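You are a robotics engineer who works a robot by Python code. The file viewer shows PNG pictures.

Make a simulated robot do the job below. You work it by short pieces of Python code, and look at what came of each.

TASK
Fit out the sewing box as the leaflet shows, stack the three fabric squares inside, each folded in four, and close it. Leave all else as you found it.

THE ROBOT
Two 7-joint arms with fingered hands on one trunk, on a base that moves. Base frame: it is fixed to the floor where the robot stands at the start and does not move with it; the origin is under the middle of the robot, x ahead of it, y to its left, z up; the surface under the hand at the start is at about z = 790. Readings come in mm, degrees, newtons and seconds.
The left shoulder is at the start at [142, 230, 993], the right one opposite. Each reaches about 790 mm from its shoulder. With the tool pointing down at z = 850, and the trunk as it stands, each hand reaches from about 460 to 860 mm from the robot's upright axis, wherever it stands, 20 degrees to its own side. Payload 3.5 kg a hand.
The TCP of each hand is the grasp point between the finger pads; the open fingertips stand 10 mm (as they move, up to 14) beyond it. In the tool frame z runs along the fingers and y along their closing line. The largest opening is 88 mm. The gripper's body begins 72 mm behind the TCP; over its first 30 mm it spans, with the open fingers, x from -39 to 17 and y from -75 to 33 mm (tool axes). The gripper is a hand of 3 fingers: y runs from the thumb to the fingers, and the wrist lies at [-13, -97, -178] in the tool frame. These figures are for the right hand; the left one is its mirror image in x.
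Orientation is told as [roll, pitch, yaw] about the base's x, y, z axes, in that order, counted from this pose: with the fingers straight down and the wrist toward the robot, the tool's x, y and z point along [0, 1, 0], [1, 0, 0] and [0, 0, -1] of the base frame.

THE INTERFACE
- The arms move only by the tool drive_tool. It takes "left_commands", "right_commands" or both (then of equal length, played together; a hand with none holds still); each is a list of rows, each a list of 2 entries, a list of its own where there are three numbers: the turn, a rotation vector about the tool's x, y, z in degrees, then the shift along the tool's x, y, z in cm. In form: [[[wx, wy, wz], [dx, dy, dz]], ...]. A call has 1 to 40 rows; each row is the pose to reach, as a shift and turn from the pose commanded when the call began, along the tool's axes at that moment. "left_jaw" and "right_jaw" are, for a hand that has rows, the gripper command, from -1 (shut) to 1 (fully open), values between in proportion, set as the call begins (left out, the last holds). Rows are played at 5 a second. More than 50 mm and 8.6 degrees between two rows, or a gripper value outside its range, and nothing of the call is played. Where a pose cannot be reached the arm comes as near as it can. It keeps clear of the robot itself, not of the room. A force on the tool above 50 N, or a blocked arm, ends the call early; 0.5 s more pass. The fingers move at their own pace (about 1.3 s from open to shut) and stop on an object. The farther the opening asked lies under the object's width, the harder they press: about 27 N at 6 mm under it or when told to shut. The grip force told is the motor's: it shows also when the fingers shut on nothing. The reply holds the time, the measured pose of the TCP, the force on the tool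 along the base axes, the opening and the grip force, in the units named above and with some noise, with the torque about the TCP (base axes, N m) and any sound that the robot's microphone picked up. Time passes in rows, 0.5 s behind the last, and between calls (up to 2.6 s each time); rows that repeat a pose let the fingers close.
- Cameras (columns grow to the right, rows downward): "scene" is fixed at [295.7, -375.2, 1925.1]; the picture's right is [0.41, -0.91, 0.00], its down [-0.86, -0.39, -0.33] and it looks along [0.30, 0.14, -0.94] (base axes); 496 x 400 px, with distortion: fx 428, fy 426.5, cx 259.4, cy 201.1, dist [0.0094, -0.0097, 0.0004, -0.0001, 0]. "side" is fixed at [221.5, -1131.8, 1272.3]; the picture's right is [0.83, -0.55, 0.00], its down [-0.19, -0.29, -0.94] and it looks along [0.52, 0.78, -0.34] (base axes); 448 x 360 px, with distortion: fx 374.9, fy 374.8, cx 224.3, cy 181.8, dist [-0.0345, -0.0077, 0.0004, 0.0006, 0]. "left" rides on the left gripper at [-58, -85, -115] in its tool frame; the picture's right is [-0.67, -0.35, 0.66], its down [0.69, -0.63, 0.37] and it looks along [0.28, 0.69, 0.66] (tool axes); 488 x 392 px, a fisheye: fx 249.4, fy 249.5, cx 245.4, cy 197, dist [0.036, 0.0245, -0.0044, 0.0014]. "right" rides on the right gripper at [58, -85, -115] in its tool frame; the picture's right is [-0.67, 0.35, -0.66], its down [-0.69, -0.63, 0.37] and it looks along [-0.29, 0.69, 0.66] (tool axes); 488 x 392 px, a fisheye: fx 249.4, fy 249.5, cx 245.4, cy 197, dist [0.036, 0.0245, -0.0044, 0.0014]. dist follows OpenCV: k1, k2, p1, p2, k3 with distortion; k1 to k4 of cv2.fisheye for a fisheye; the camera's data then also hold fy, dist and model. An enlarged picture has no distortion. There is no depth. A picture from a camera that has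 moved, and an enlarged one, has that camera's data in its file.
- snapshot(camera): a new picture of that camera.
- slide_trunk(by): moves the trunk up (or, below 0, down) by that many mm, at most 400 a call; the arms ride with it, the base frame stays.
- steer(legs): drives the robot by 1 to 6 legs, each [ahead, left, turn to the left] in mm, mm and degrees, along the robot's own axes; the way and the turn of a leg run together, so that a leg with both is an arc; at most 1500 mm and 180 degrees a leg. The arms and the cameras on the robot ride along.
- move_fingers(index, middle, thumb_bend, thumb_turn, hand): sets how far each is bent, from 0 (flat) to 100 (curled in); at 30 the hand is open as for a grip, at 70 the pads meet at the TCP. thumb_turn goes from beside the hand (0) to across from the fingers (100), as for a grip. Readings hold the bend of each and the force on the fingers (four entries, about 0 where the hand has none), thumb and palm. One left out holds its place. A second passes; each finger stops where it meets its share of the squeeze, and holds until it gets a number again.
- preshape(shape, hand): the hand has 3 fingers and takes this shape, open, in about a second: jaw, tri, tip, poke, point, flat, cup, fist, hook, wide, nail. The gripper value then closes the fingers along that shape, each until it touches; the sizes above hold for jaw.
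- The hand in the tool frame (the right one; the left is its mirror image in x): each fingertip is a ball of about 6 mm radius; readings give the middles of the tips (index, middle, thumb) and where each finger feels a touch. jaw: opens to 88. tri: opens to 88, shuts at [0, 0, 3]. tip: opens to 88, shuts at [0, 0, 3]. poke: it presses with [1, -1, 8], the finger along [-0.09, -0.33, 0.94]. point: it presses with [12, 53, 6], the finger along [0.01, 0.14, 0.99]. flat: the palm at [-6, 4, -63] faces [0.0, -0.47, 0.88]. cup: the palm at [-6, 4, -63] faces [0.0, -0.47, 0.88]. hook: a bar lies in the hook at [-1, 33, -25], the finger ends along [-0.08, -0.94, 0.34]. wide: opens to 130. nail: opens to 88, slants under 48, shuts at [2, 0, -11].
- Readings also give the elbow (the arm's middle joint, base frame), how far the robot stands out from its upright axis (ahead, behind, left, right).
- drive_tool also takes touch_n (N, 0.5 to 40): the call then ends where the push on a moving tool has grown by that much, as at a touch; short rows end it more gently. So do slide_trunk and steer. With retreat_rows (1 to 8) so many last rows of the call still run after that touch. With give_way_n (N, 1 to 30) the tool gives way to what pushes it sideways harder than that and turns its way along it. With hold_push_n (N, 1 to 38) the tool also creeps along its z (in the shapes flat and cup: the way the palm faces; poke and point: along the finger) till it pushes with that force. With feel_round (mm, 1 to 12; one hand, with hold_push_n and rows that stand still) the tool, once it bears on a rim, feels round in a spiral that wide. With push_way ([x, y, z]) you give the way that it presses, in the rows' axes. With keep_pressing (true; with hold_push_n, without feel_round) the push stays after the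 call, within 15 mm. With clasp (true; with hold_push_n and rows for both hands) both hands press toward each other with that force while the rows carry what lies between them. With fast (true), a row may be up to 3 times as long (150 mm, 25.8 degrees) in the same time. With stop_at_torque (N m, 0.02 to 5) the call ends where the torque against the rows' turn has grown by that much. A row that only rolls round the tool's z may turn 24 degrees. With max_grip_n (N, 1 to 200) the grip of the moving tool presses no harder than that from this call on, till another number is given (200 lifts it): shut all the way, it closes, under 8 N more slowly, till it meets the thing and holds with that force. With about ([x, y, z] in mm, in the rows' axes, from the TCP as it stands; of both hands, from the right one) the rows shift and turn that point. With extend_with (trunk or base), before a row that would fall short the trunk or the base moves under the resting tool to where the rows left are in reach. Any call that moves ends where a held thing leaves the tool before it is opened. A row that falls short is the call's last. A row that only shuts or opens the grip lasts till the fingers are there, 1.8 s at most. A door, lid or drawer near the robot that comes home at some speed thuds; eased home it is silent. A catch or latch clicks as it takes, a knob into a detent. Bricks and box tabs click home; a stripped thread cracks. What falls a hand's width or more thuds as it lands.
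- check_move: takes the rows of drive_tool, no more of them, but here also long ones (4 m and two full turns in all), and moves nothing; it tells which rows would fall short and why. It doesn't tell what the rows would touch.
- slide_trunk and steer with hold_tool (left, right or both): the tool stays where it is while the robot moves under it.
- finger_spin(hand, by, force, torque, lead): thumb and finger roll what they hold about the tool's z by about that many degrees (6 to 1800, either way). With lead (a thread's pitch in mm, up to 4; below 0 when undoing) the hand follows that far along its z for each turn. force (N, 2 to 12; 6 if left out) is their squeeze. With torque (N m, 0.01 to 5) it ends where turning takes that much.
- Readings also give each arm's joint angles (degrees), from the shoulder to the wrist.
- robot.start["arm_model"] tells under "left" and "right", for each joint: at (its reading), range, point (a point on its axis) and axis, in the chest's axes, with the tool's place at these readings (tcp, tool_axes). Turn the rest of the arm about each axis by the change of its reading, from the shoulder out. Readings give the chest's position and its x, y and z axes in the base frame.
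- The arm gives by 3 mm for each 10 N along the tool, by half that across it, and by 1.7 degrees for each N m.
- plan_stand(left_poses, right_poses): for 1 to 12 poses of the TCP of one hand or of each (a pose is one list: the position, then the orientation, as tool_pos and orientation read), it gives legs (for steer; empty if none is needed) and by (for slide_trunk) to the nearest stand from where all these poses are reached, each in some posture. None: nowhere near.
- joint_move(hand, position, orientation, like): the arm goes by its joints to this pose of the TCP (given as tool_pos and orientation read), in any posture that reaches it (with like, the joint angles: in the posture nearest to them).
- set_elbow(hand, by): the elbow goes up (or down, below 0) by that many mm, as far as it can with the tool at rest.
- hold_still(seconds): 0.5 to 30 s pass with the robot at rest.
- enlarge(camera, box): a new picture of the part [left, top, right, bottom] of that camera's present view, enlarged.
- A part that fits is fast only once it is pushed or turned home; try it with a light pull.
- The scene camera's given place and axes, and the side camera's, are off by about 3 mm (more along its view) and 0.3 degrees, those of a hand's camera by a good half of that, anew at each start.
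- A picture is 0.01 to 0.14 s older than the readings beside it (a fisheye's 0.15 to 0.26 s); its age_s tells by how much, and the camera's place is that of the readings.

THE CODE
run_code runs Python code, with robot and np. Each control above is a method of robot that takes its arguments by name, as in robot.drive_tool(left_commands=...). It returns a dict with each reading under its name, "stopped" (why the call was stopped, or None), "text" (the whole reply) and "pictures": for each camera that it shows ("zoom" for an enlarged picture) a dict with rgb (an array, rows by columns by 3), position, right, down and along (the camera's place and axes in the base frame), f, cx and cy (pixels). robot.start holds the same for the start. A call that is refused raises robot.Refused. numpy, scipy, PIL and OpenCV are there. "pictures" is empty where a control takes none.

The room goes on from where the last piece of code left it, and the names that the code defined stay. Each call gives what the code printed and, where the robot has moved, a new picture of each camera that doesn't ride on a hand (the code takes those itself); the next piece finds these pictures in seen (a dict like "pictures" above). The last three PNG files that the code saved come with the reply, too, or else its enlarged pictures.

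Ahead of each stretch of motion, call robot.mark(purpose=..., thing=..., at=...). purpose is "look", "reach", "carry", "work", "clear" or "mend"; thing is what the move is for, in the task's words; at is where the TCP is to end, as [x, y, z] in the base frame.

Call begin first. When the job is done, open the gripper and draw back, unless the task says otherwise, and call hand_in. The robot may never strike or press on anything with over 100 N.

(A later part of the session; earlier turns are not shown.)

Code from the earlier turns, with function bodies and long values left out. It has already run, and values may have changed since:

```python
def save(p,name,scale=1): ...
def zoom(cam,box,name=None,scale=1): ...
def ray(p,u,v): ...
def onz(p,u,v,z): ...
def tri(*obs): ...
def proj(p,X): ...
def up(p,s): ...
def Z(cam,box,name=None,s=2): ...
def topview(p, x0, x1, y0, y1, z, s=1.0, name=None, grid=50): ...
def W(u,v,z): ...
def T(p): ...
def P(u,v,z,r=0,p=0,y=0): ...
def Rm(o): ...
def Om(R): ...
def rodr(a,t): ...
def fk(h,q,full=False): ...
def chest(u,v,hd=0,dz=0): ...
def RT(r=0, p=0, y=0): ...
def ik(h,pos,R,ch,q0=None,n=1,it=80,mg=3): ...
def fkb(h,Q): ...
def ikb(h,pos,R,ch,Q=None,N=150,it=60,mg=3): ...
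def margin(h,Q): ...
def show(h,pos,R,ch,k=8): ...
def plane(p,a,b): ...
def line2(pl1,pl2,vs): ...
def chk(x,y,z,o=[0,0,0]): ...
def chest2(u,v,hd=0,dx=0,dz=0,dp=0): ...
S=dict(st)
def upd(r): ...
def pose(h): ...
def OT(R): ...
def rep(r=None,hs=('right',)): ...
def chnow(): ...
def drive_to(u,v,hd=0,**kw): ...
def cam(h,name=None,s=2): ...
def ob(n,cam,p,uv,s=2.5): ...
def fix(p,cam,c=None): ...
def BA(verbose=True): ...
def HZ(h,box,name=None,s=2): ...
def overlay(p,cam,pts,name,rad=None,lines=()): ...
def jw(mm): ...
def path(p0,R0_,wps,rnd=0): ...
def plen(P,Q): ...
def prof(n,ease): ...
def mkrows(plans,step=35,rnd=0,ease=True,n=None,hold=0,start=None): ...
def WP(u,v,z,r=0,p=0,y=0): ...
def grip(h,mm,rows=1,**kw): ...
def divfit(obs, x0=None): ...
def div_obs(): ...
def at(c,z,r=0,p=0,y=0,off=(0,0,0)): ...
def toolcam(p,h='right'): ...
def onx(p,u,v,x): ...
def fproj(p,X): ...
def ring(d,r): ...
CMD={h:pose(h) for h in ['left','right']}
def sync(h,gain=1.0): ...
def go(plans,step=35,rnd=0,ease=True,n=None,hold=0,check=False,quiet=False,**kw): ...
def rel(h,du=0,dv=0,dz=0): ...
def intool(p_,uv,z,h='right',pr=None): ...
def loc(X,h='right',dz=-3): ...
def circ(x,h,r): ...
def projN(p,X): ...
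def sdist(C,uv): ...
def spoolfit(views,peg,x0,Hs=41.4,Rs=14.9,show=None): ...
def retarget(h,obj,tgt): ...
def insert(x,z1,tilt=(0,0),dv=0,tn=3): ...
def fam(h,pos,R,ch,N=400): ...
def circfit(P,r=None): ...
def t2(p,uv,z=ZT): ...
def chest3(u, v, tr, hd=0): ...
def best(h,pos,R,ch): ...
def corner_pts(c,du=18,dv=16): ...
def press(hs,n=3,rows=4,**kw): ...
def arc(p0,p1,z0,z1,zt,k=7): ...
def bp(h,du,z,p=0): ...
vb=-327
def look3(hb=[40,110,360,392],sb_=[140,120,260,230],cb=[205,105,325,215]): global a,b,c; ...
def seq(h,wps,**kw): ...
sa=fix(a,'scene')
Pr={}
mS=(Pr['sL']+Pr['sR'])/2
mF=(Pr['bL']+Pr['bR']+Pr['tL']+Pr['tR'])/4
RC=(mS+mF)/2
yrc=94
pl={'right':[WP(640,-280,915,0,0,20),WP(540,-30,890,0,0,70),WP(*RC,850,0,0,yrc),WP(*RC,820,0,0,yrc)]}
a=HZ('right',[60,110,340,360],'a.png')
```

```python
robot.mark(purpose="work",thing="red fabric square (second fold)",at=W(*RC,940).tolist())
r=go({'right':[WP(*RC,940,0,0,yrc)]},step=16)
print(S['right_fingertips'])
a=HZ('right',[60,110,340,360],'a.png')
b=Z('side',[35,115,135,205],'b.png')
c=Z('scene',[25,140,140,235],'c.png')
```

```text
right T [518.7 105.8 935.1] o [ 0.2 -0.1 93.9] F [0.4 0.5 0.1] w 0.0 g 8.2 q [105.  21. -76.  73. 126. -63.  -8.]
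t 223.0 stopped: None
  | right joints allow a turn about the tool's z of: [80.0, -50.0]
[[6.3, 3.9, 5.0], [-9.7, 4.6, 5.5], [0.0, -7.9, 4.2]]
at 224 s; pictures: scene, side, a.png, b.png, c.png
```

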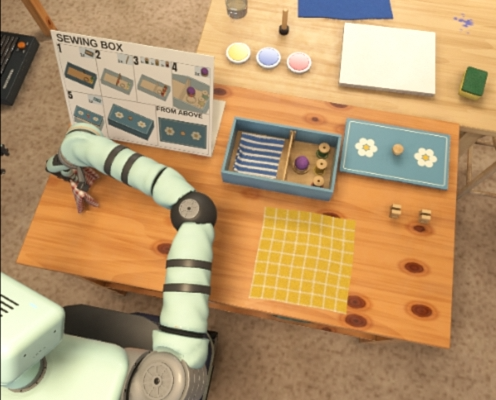

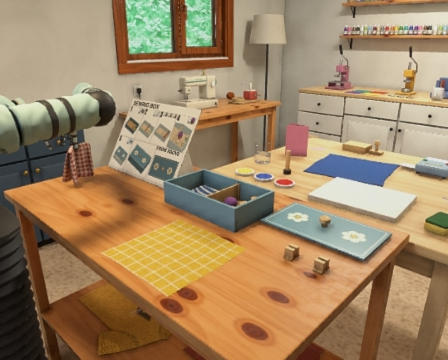

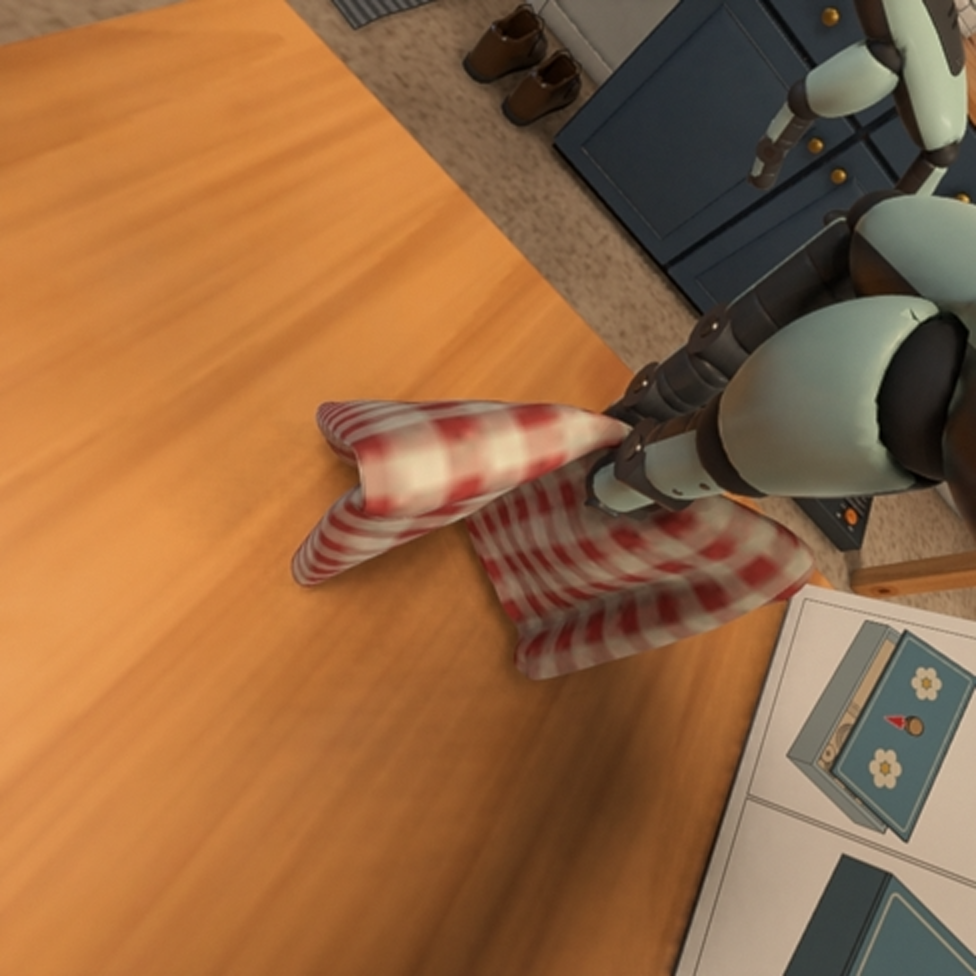

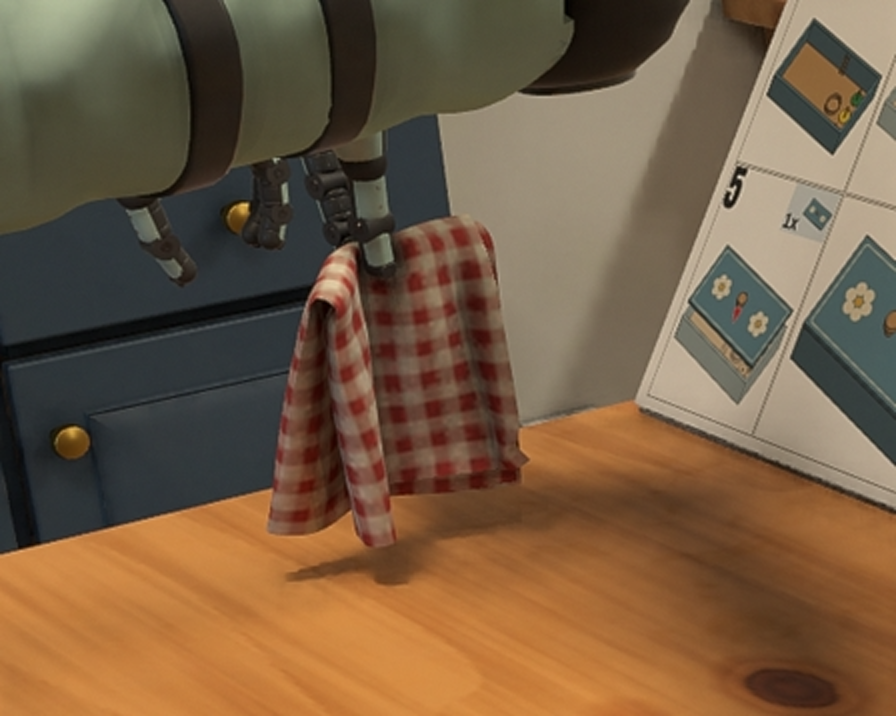

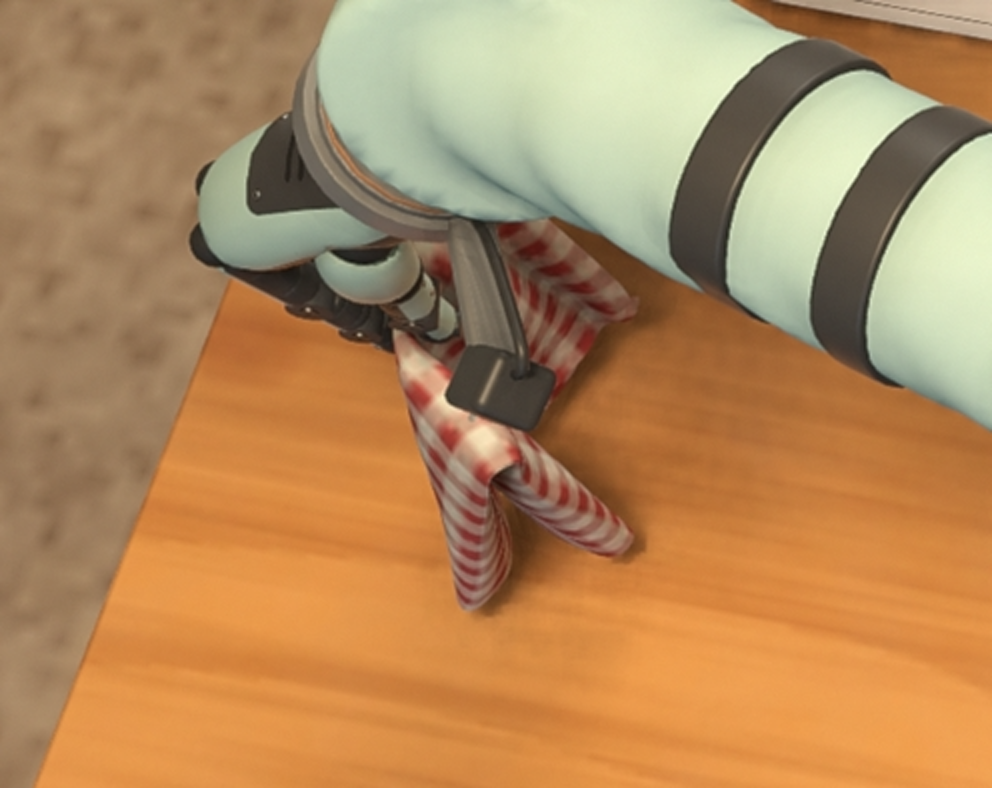

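```python
ha=fix(a,'right');sb=fix(b,'side');sc=fix(c,'scene')
pT,RTool=pose('right')
for nm,o in {'thumb half spine corner':[(sb,380,546),(ha,303,580),(sc,625,553)],'thumb half free corner':[(sb,527,462),(ha,525,675),(sc,636,305)],'finger half spine corner':[(sb,270,532),(ha,322,408),(sc,468,608)],'top spine end':[(sb,320,297),(ha,362,490),(sc,500,465)],'top free end':[(sb,475,218),(ha,812,562)],'mid bottom':[(sb,395,492),(ha,468,522)]}.items():
    x,e=tri(*o);print(nm,T(x),'tool',(RTool.T@(x-pT)).round(),np.round(e,1))
```

```text
thumb half spine corner [494.   74.7 812.9] tool [ 26. -30. 122.] [2.3 5.1 2.8]
thumb half free corner [572.   89.4 829.7] tool [-52. -20. 105.] [0.4 1.5 1.8]
finger half spine corner [462.4 116.1 817.5] tool [ 55.  14. 118.] [1.  2.5 1.7]
top spine end [479.4  63.7 933.1] tool [ 42. -39.   2.] [2.4 3.5 1.8]
top free end [575.8 117.2 939.9] tool [-58.   8.  -5.] [0.5 0.5]
mid bottom [524.1 117.9 820.7] tool [ -7.  12. 114.] [2.8 2.8]
at 224 s; pictures: none, as the robot has not moved
```

```python
yl=-4
car=[WP(525,20,970,0,0,78),WP(570,-200,1003,0,0,38),WP(645,-305,1005,0,0,8),WP(694,vb,1002,0,0,yl),WP(690,vb,960,0,0,yl),WP(650,vb,938,0,4,yl)]
t=go({'right':car},step=30,rnd=15,check=True)
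if t.startswith('every'):
    robot.mark(purpose="carry",thing="red fabric square",at=W(750,vb,842).tolist())
    r=go({'right':car},step=28,rnd=15)
    look3(hb=[60,130,340,380])
```

```text
23 rows: every row is in reach
right T [ 650.3 -327.8  934.1] o [ 0.1  4.1 -4. ] F [ 0.5 -0.6  0.7] w 0.0 g 8.3 q [ 110.   73. -100.   95.   96.  -62.   74.]
t 228.8 stopped: None
  | right joints allow a turn about the tool's z of: [100.0, -110.0]
at 229 s; pictures: scene, side, a.png, b.png, c.png
```

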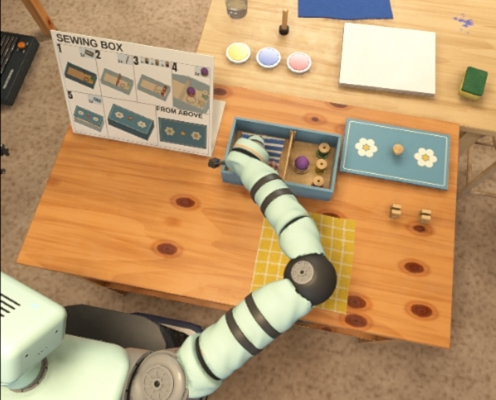

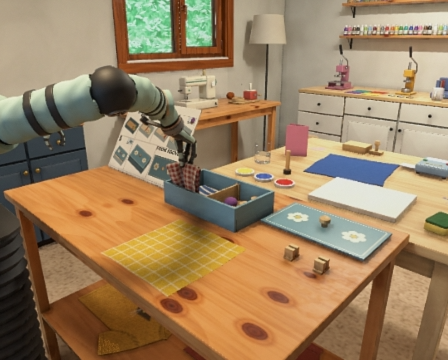

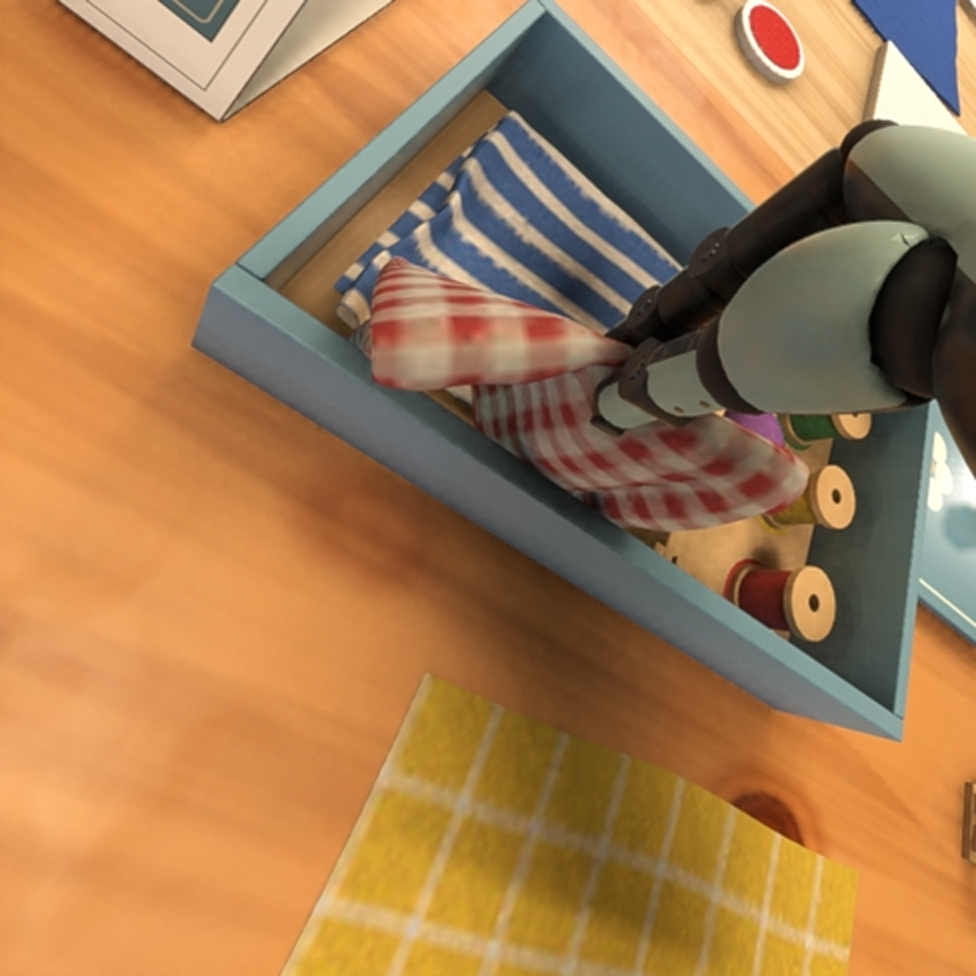

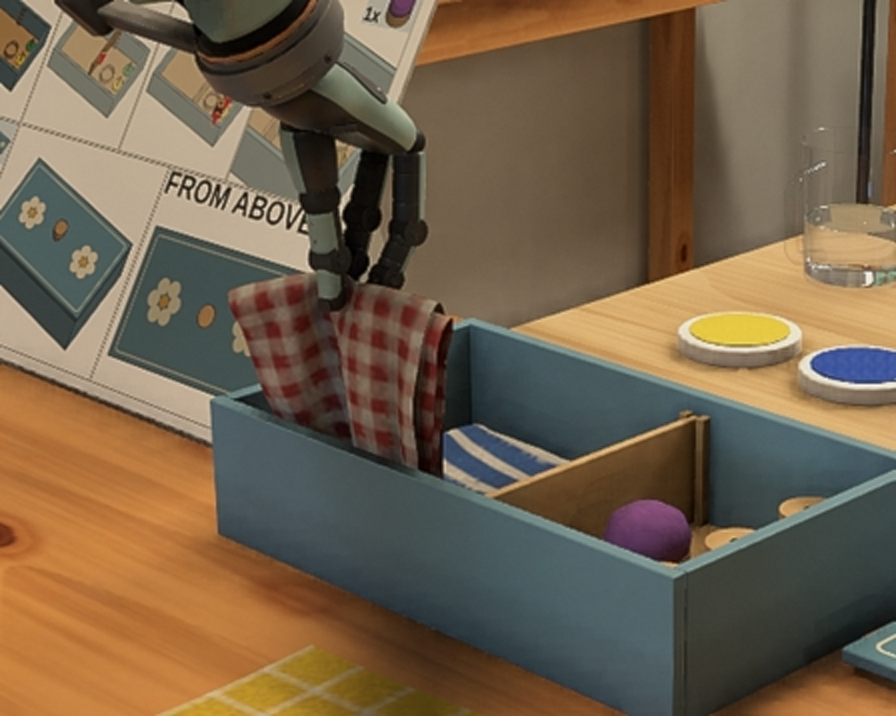

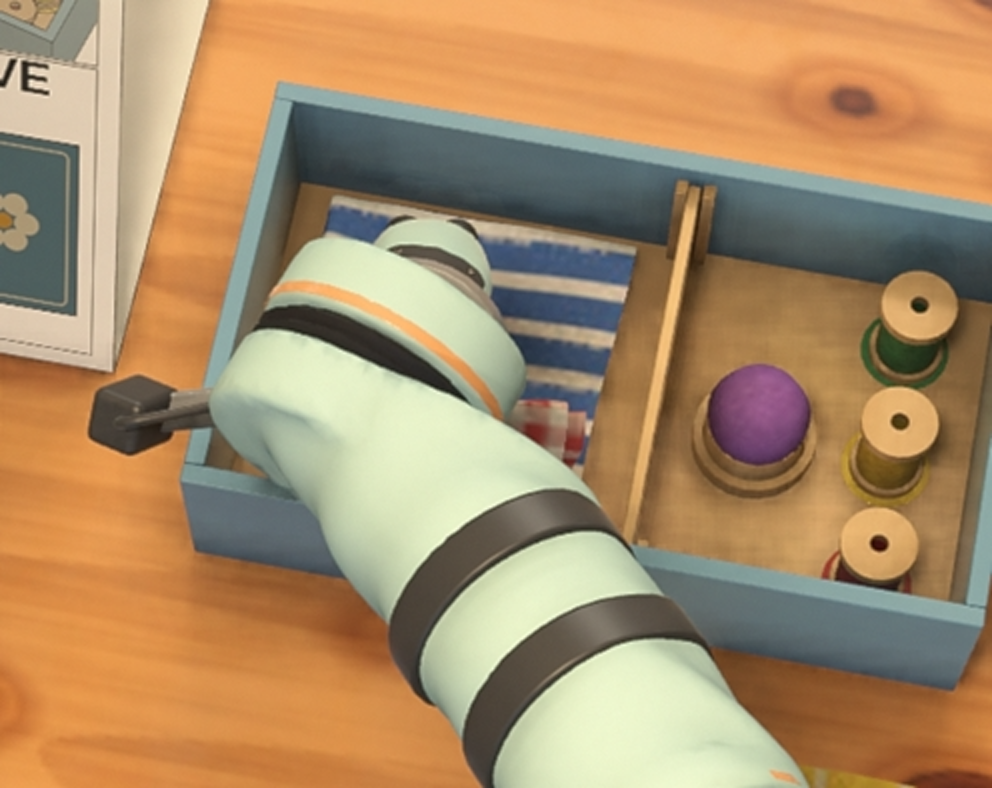

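```python
ha=fix(a,'right');sb=fix(b,'side');sc=fix(c,'scene')
for z in (812,820): print(z,t2(ha,(472,390),z),t2(ha,(475,425),z),t2(ha,(395,260),z),t2(ha,(355,335),z))
print(T(tri((sb,230,295),(ha,385,370))[0]),T(tri((sb,445,305),(ha,805,475))[0]),T(tri((sb,452,320),(sc,585,412))[0]))
print(T(CMD['right'][0]))
```

```text
812 [ 669.1 -327.2] [ 658.7 -335.8] [ 693.2 -273.8] [ 661.2 -280.6]
820 [ 666.2 -325.3] [ 656.2 -333.6] [ 689.5 -273.7] [ 658.5 -280.2]
[ 619.8 -283.1  929.3] [ 657.5 -386.8  937.3] [ 659.8 -389.9  931.3]
[ 650.1 -327.2  937. ]
at 229 s; pictures: none, as the robot has not moved
```

```python
pl={'right':[WP(668,vb,938,0,13,-7),WP(688,vb,934,0,21,-10)]}
ch=chnow();print([best('right',*p,ch) for p in pl['right']+[WP(720,vb,885,0,18,-12),WP(750,vb,843,0,12,-12)]])
r=go(pl,step=14,rnd=5)
look3(hb=[60,130,340,380])
```

```text
[58, 52, 48, 39]
right T [ 688.2 -329.2  931.4] o [-0.  21.2 -9.8] F [0.8 0.6 0.3] w 0.0 g 7.9 q [107.  56. -98.  62. 125. -81.  60.]
t 232.3 stopped: None
  | right joints allow a turn about the tool's z of: [60.0, -60.0]
at 233 s; pictures: scene, side, a.png, b.png, c.png
```

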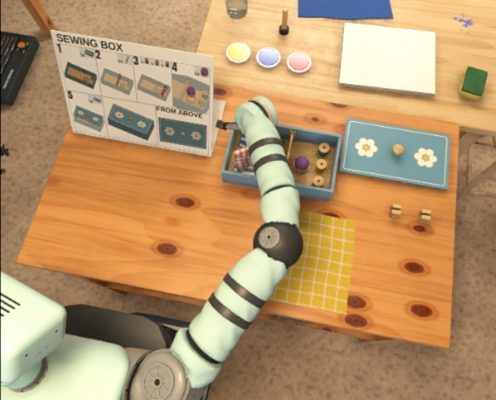

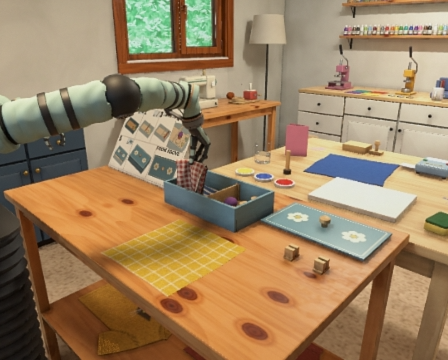

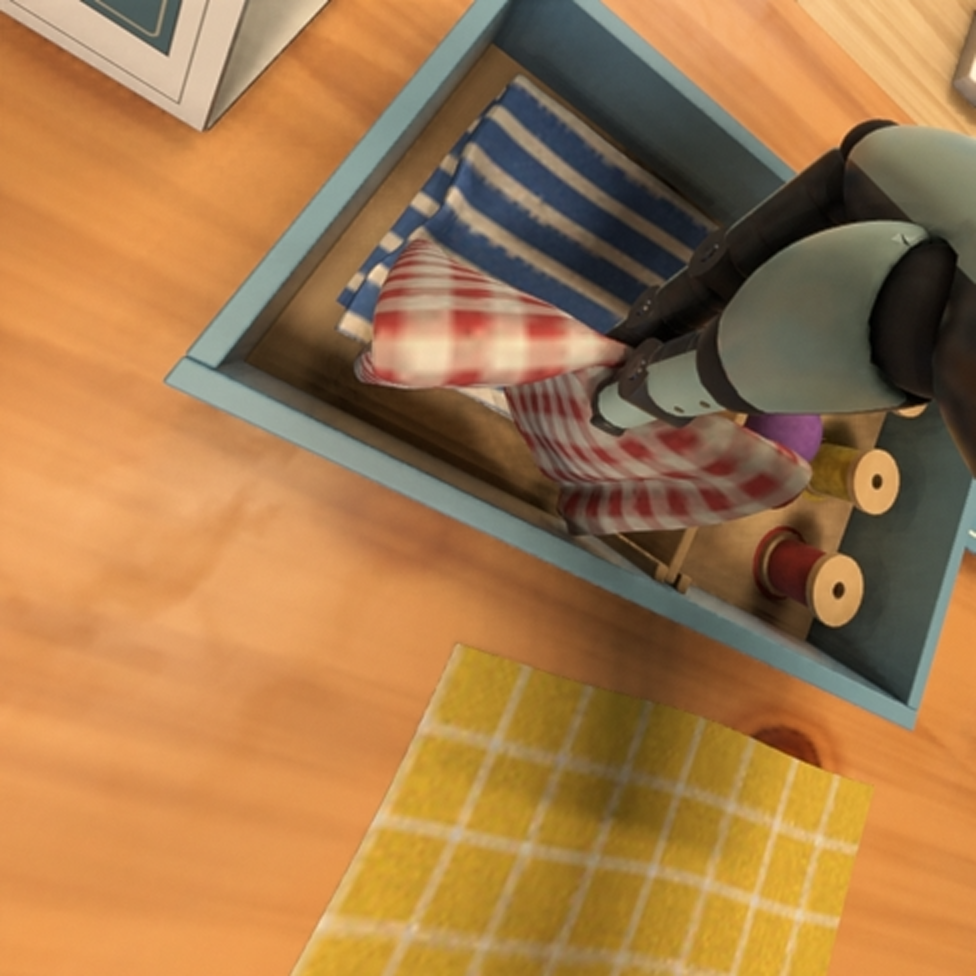

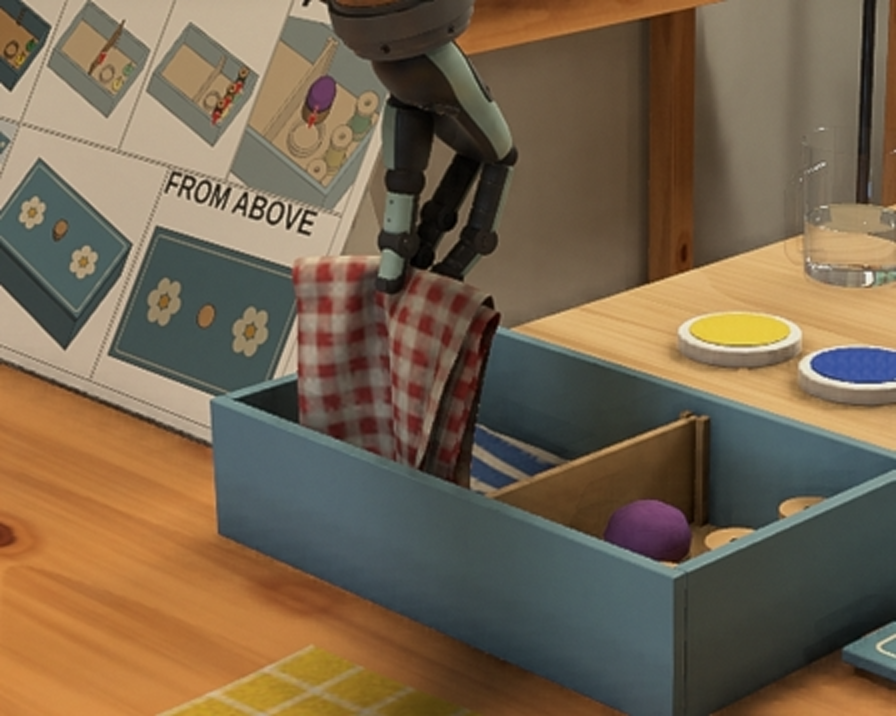

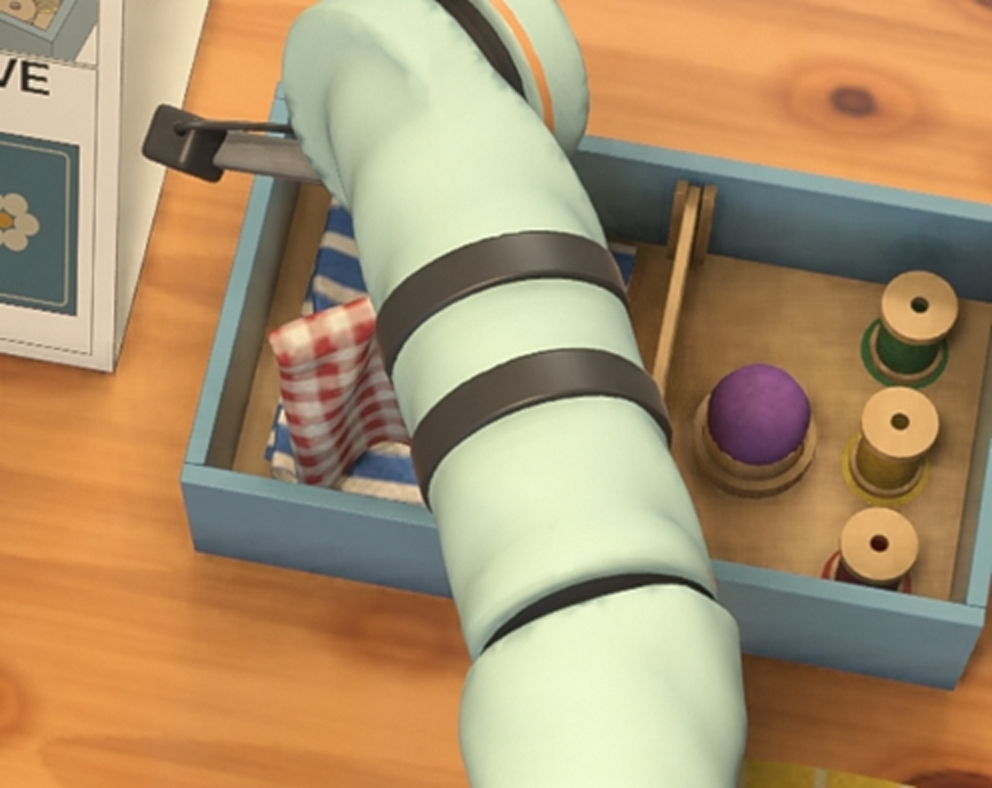

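```python
ha=fix(a,'right');sb=fix(b,'side');sc=fix(c,'scene')
for z in (810,820,830): print(z,'keel',t2(ha,(507,390),z),t2(sc,(385,443),z),'fingerL',t2(ha,(420,240),z),'thumbL',t2(ha,(358,372),z),t2(sc,(320,490),z),'thumbR',t2(ha,(563,520),z))
print(T(tri((sb,296,262),(sc,272,335),(ha,385,365))[0]),T(tri((sb,495,300),(ha,808,470))[0]))
```

```text
810 keel [ 677.1 -334.4] [ 687.5 -308.7] fingerL [ 709.7 -274.6] thumbL [ 657.5 -283.6] [ 662.7 -287.4] thumbR [ 643.5 -382.3]
820 keel [ 676.5 -331.9] [ 683.1 -309.9] fingerL [ 707.9 -274.4] thumbL [ 657.7 -283. ] [ 658.6 -288.7] thumbR [ 644.2 -377.9]
830 keel [ 676.  -329.4] [ 678.8 -311. ] fingerL [ 706.1 -274.2] thumbL [ 657.9 -282.5] [ 654.5 -290. ] thumbR [ 645.  -373.5]
[ 664.5 -277.4  935.5] [ 690.3 -385.8  932.5]
at 233 s; pictures: none, as the robot has not moved
```

```python
yl=-11
out=[WP(690,vb,975,0,15,yl),WP(675,vb,998,0,12,yl),WP(610,vb,998,0,10,yl),WP(600,vb,955,0,12,yl)]
inn=[WP(650,vb,930,0,17,yl),WP(700,vb,900,0,20,yl)]
t=go({'right':out+inn+[WP(735,vb,868,0,18,yl),WP(753,vb,843,0,13,yl)]},step=22,rnd=12,check=True)
if t.startswith('every'):
    robot.mark(purpose="mend",thing="red fabric square (corner splayed forward)",at=inn[-1][0].tolist())
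    r=go({'right':out+inn},step=22,rnd=14)
    look3(hb=[20,130,330,392])
```

```text
18 rows: every row is in reach
right T [ 700.8 -325.7  896.9] o [  0.1  20.4 -10.9] F [-0.9  0.6  0.4] w 0.0 g 8.2 q [104.  53. -99.  58. 122. -76.  59.]
t 236.1 stopped: None
  | right joints allow a turn about the tool's z of: [50.0, -50.0]
at 236 s; pictures: scene, side, a.png, b.png, c.png
```

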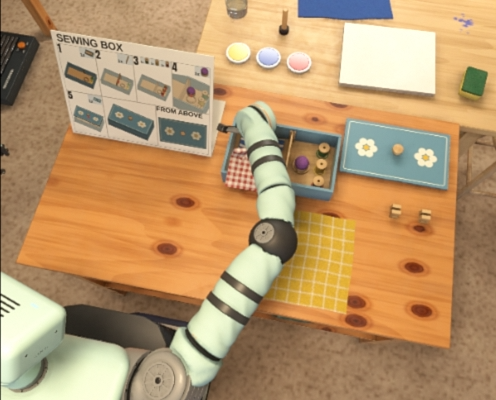

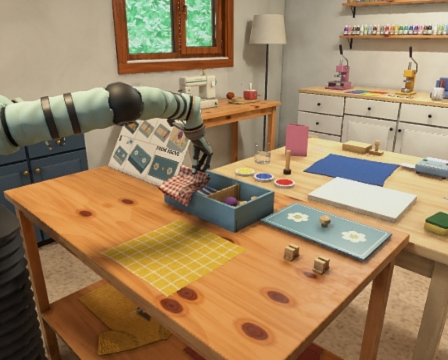

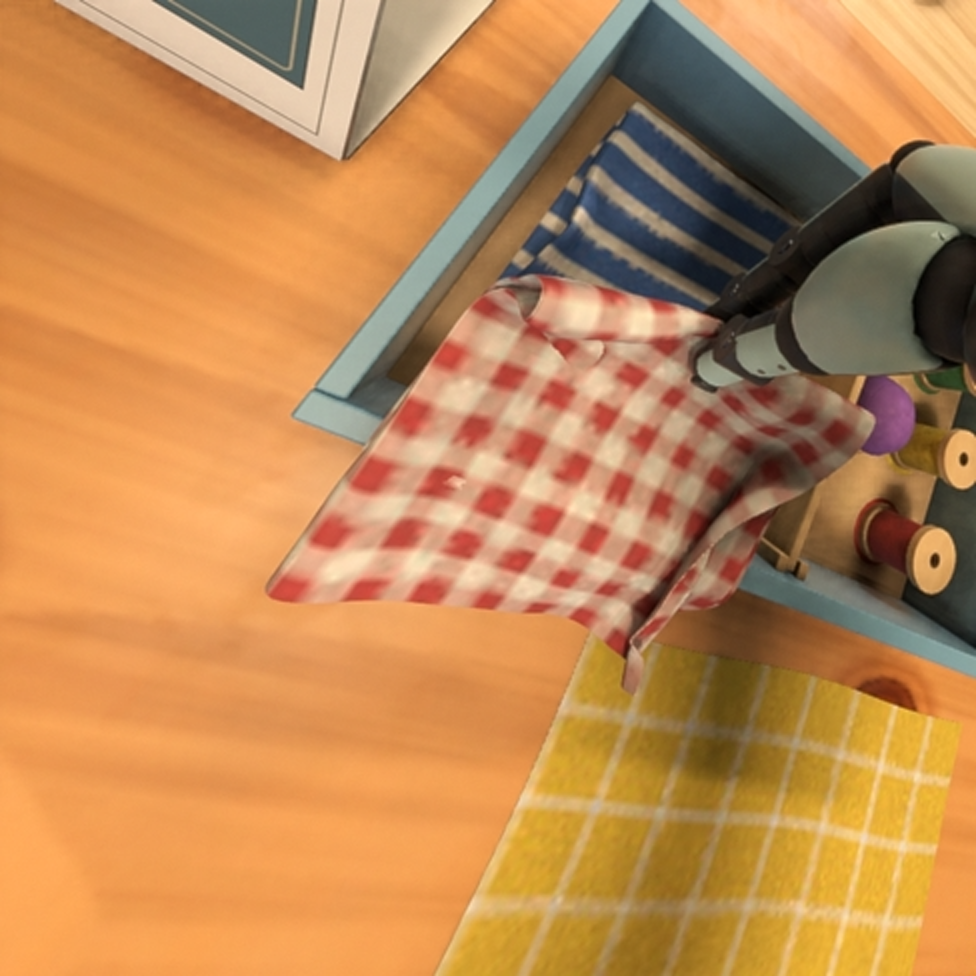

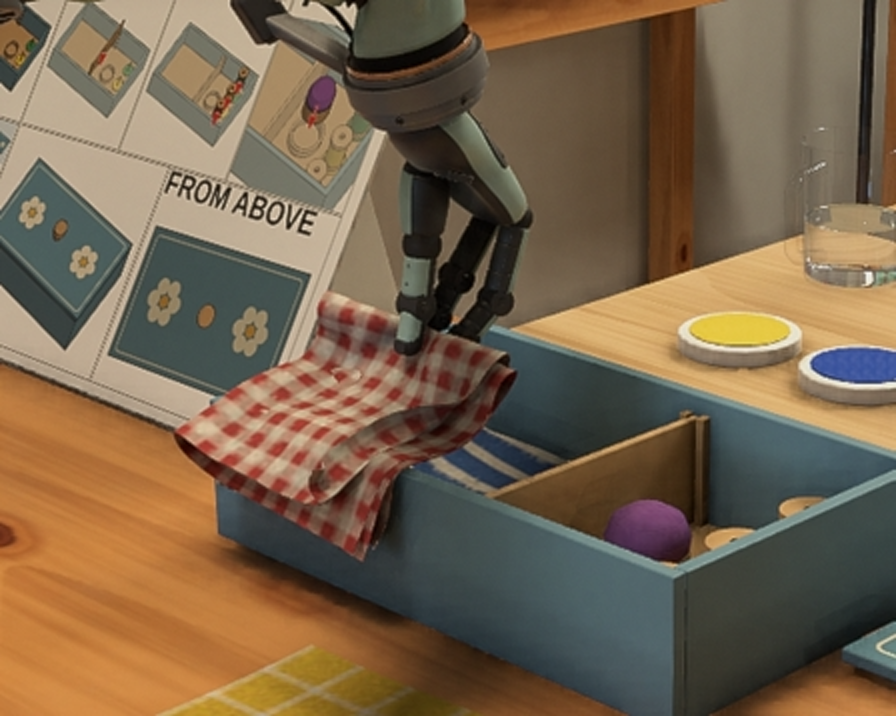

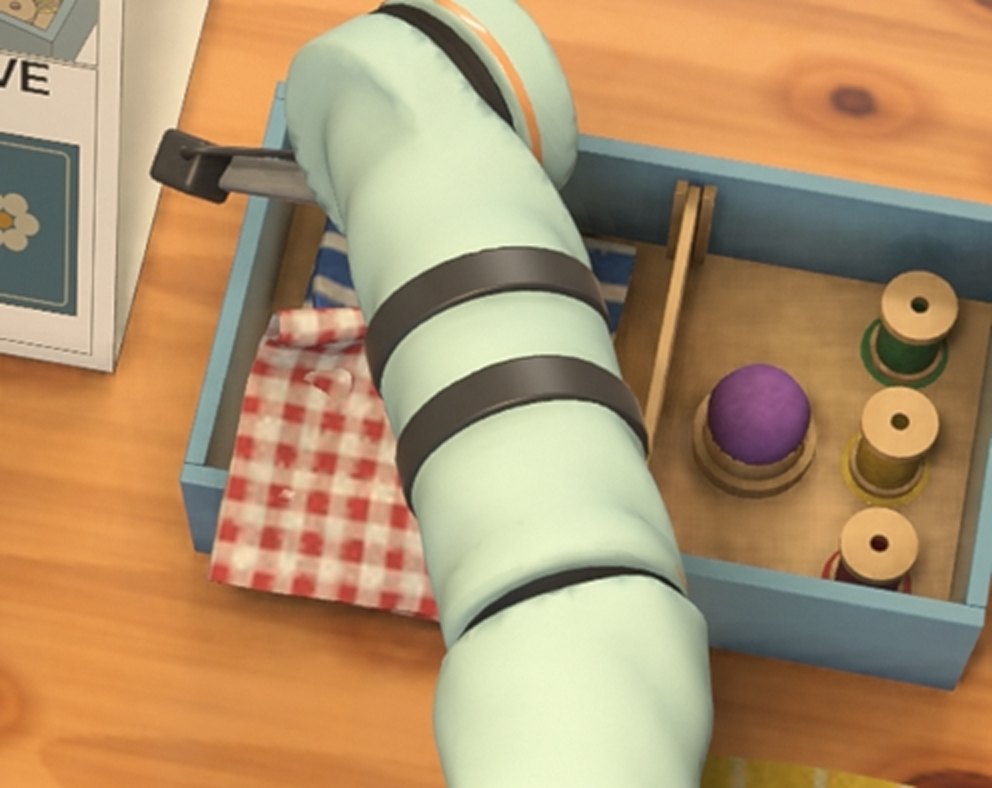

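```python
ha=fix(a,'right');sb=fix(b,'side');sc=fix(c,'scene')
for nm,o in {'top half L':[(sb,176,433),(ha,268,592),(sc,210,580)],'top half R':[(sb,313,502),(ha,628,658)],'ridge L':[(sb,325,295),(ha,535,283),(sc,275,315)],'ridge R':[(sb,508,355),(ha,870,418)]}.items():
    x,e=tri(*o);print(nm,T(x),np.round(e,1))
o,d=ray(sb,362,558);oT=T(o);dT=T(o+d*1000)-oT
for v in (-375,-385): print(oT+dT*(v-oT[1])/dT[1])
ch=chnow();print([best('right',*p,ch) for p in [WP(735,vb,866,0,18,yl),WP(765,vb,848,0,10,yl),WP(772,vb,850,0,5,yl)]])
```

```text
top half L [ 599.  -261.1  860.2] [0.4 0.2 0.6]
top half R [ 601.3 -361.3  853.1] [1.9 1.9]
ridge L [ 687.1 -270.2  910.5] [0.3 0.7 0.4]
ridge R [ 702.1 -381.9  902.2] [0. 0.]
[ 614.6 -375.   825.3]
[ 606.1 -385.   831.1]
[37, 33, 40]
at 236 s; pictures: none, as the robot has not moved
```

```python
robot.mark(purpose="carry",thing="red fabric square",at=W(760,vb,844).tolist())
r=go({'right':[WP(733,vb-1,874,0,17,-9),WP(761,vb-1,854,0,10,-7),WP(760,vb-1,845,0,9,-7)]},step=12,rnd=6)
look3(hb=[20,130,330,392])
```

```text
right T [ 761.2 -327.   842. ] o [ 0.   9.1 -7. ] F [-0.  -0.2  0.7] w 0.0 g 7.7 q [ 96.  43. -96.  42. 111. -59.  46.]
t 238.8 stopped: None
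  | right joints allow a turn about the tool's z of: [40.0, -30.0]
at 239 s; pictures: scene, side, a.png, b.png, c.png
```

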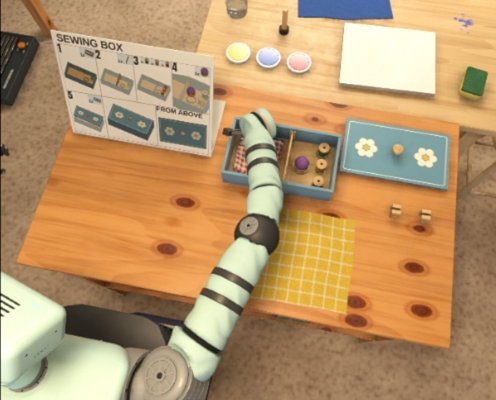

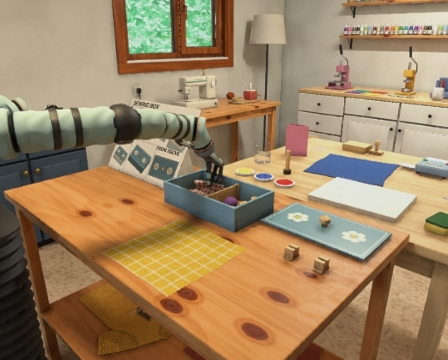

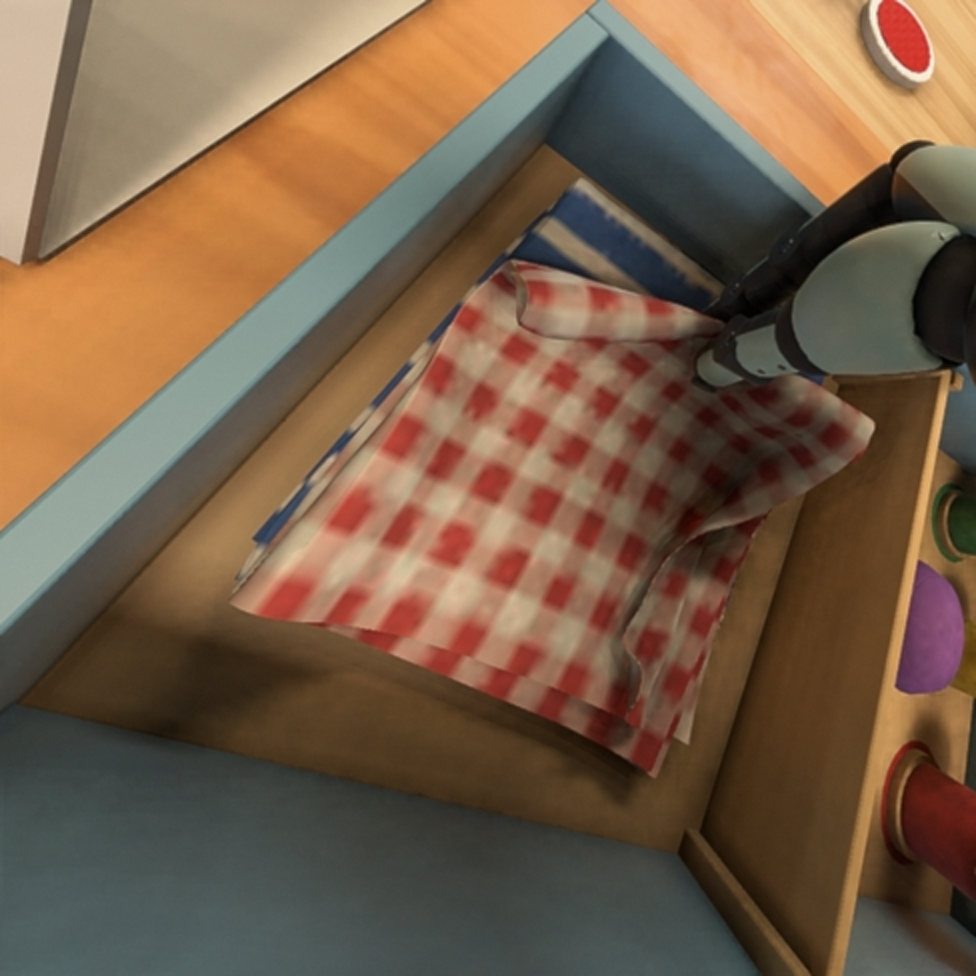

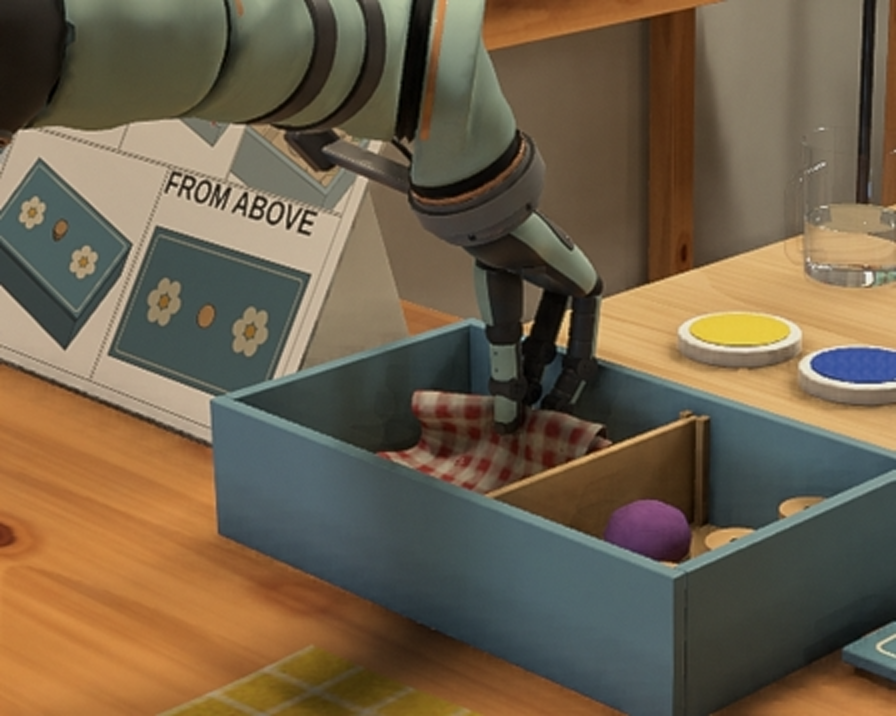

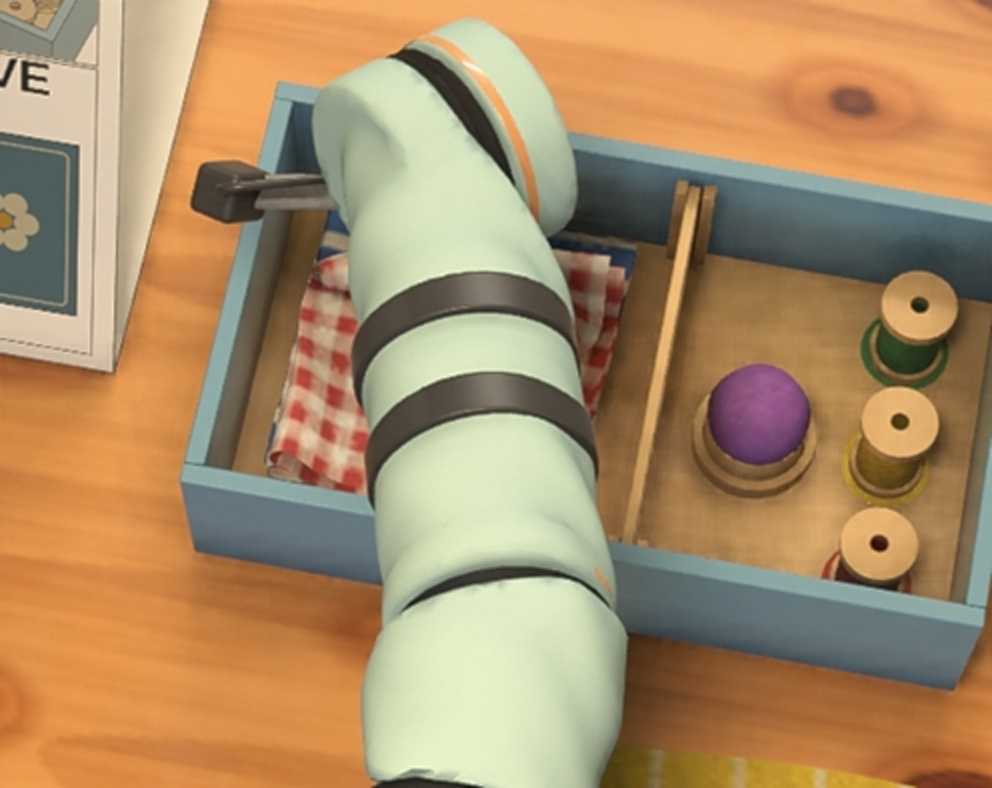

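```python
robot.mark(purpose="clear",thing="red fabric square",at=W(742,vb,905).tolist())
y_=-7;v_=vb-1
r=seq('right',[WP(759,v_,844,0,5,y_),WP(759,v_,843,0,1,y_),WP(761,v_,844,0,-2,y_),WP(765,v_,851,0,-4,y_),WP(768,v_,863,0,-5,y_),WP(763,v_,879,0,-5,y_),WP(752,v_,895,0,-5,y_),WP(742,v_,905,0,-5,y_)],right_jaw=jw(18))
look3(hb=[60,150,320,380])
```

```text
right T [ 745.4 -327.7  903.8] o [-0.1 -4.9 -6.9] F [-0.1  0.8 -1. ] w 18.4 g 0.1 q [ 109.   58. -110.   74.   87.  -46.   74.]
t 240.9 stopped: None
  | right joints allow a turn about the tool's z of: [80.0, -70.0]
at 241 s; pictures: scene, side, a.png, b.png, c.png
```

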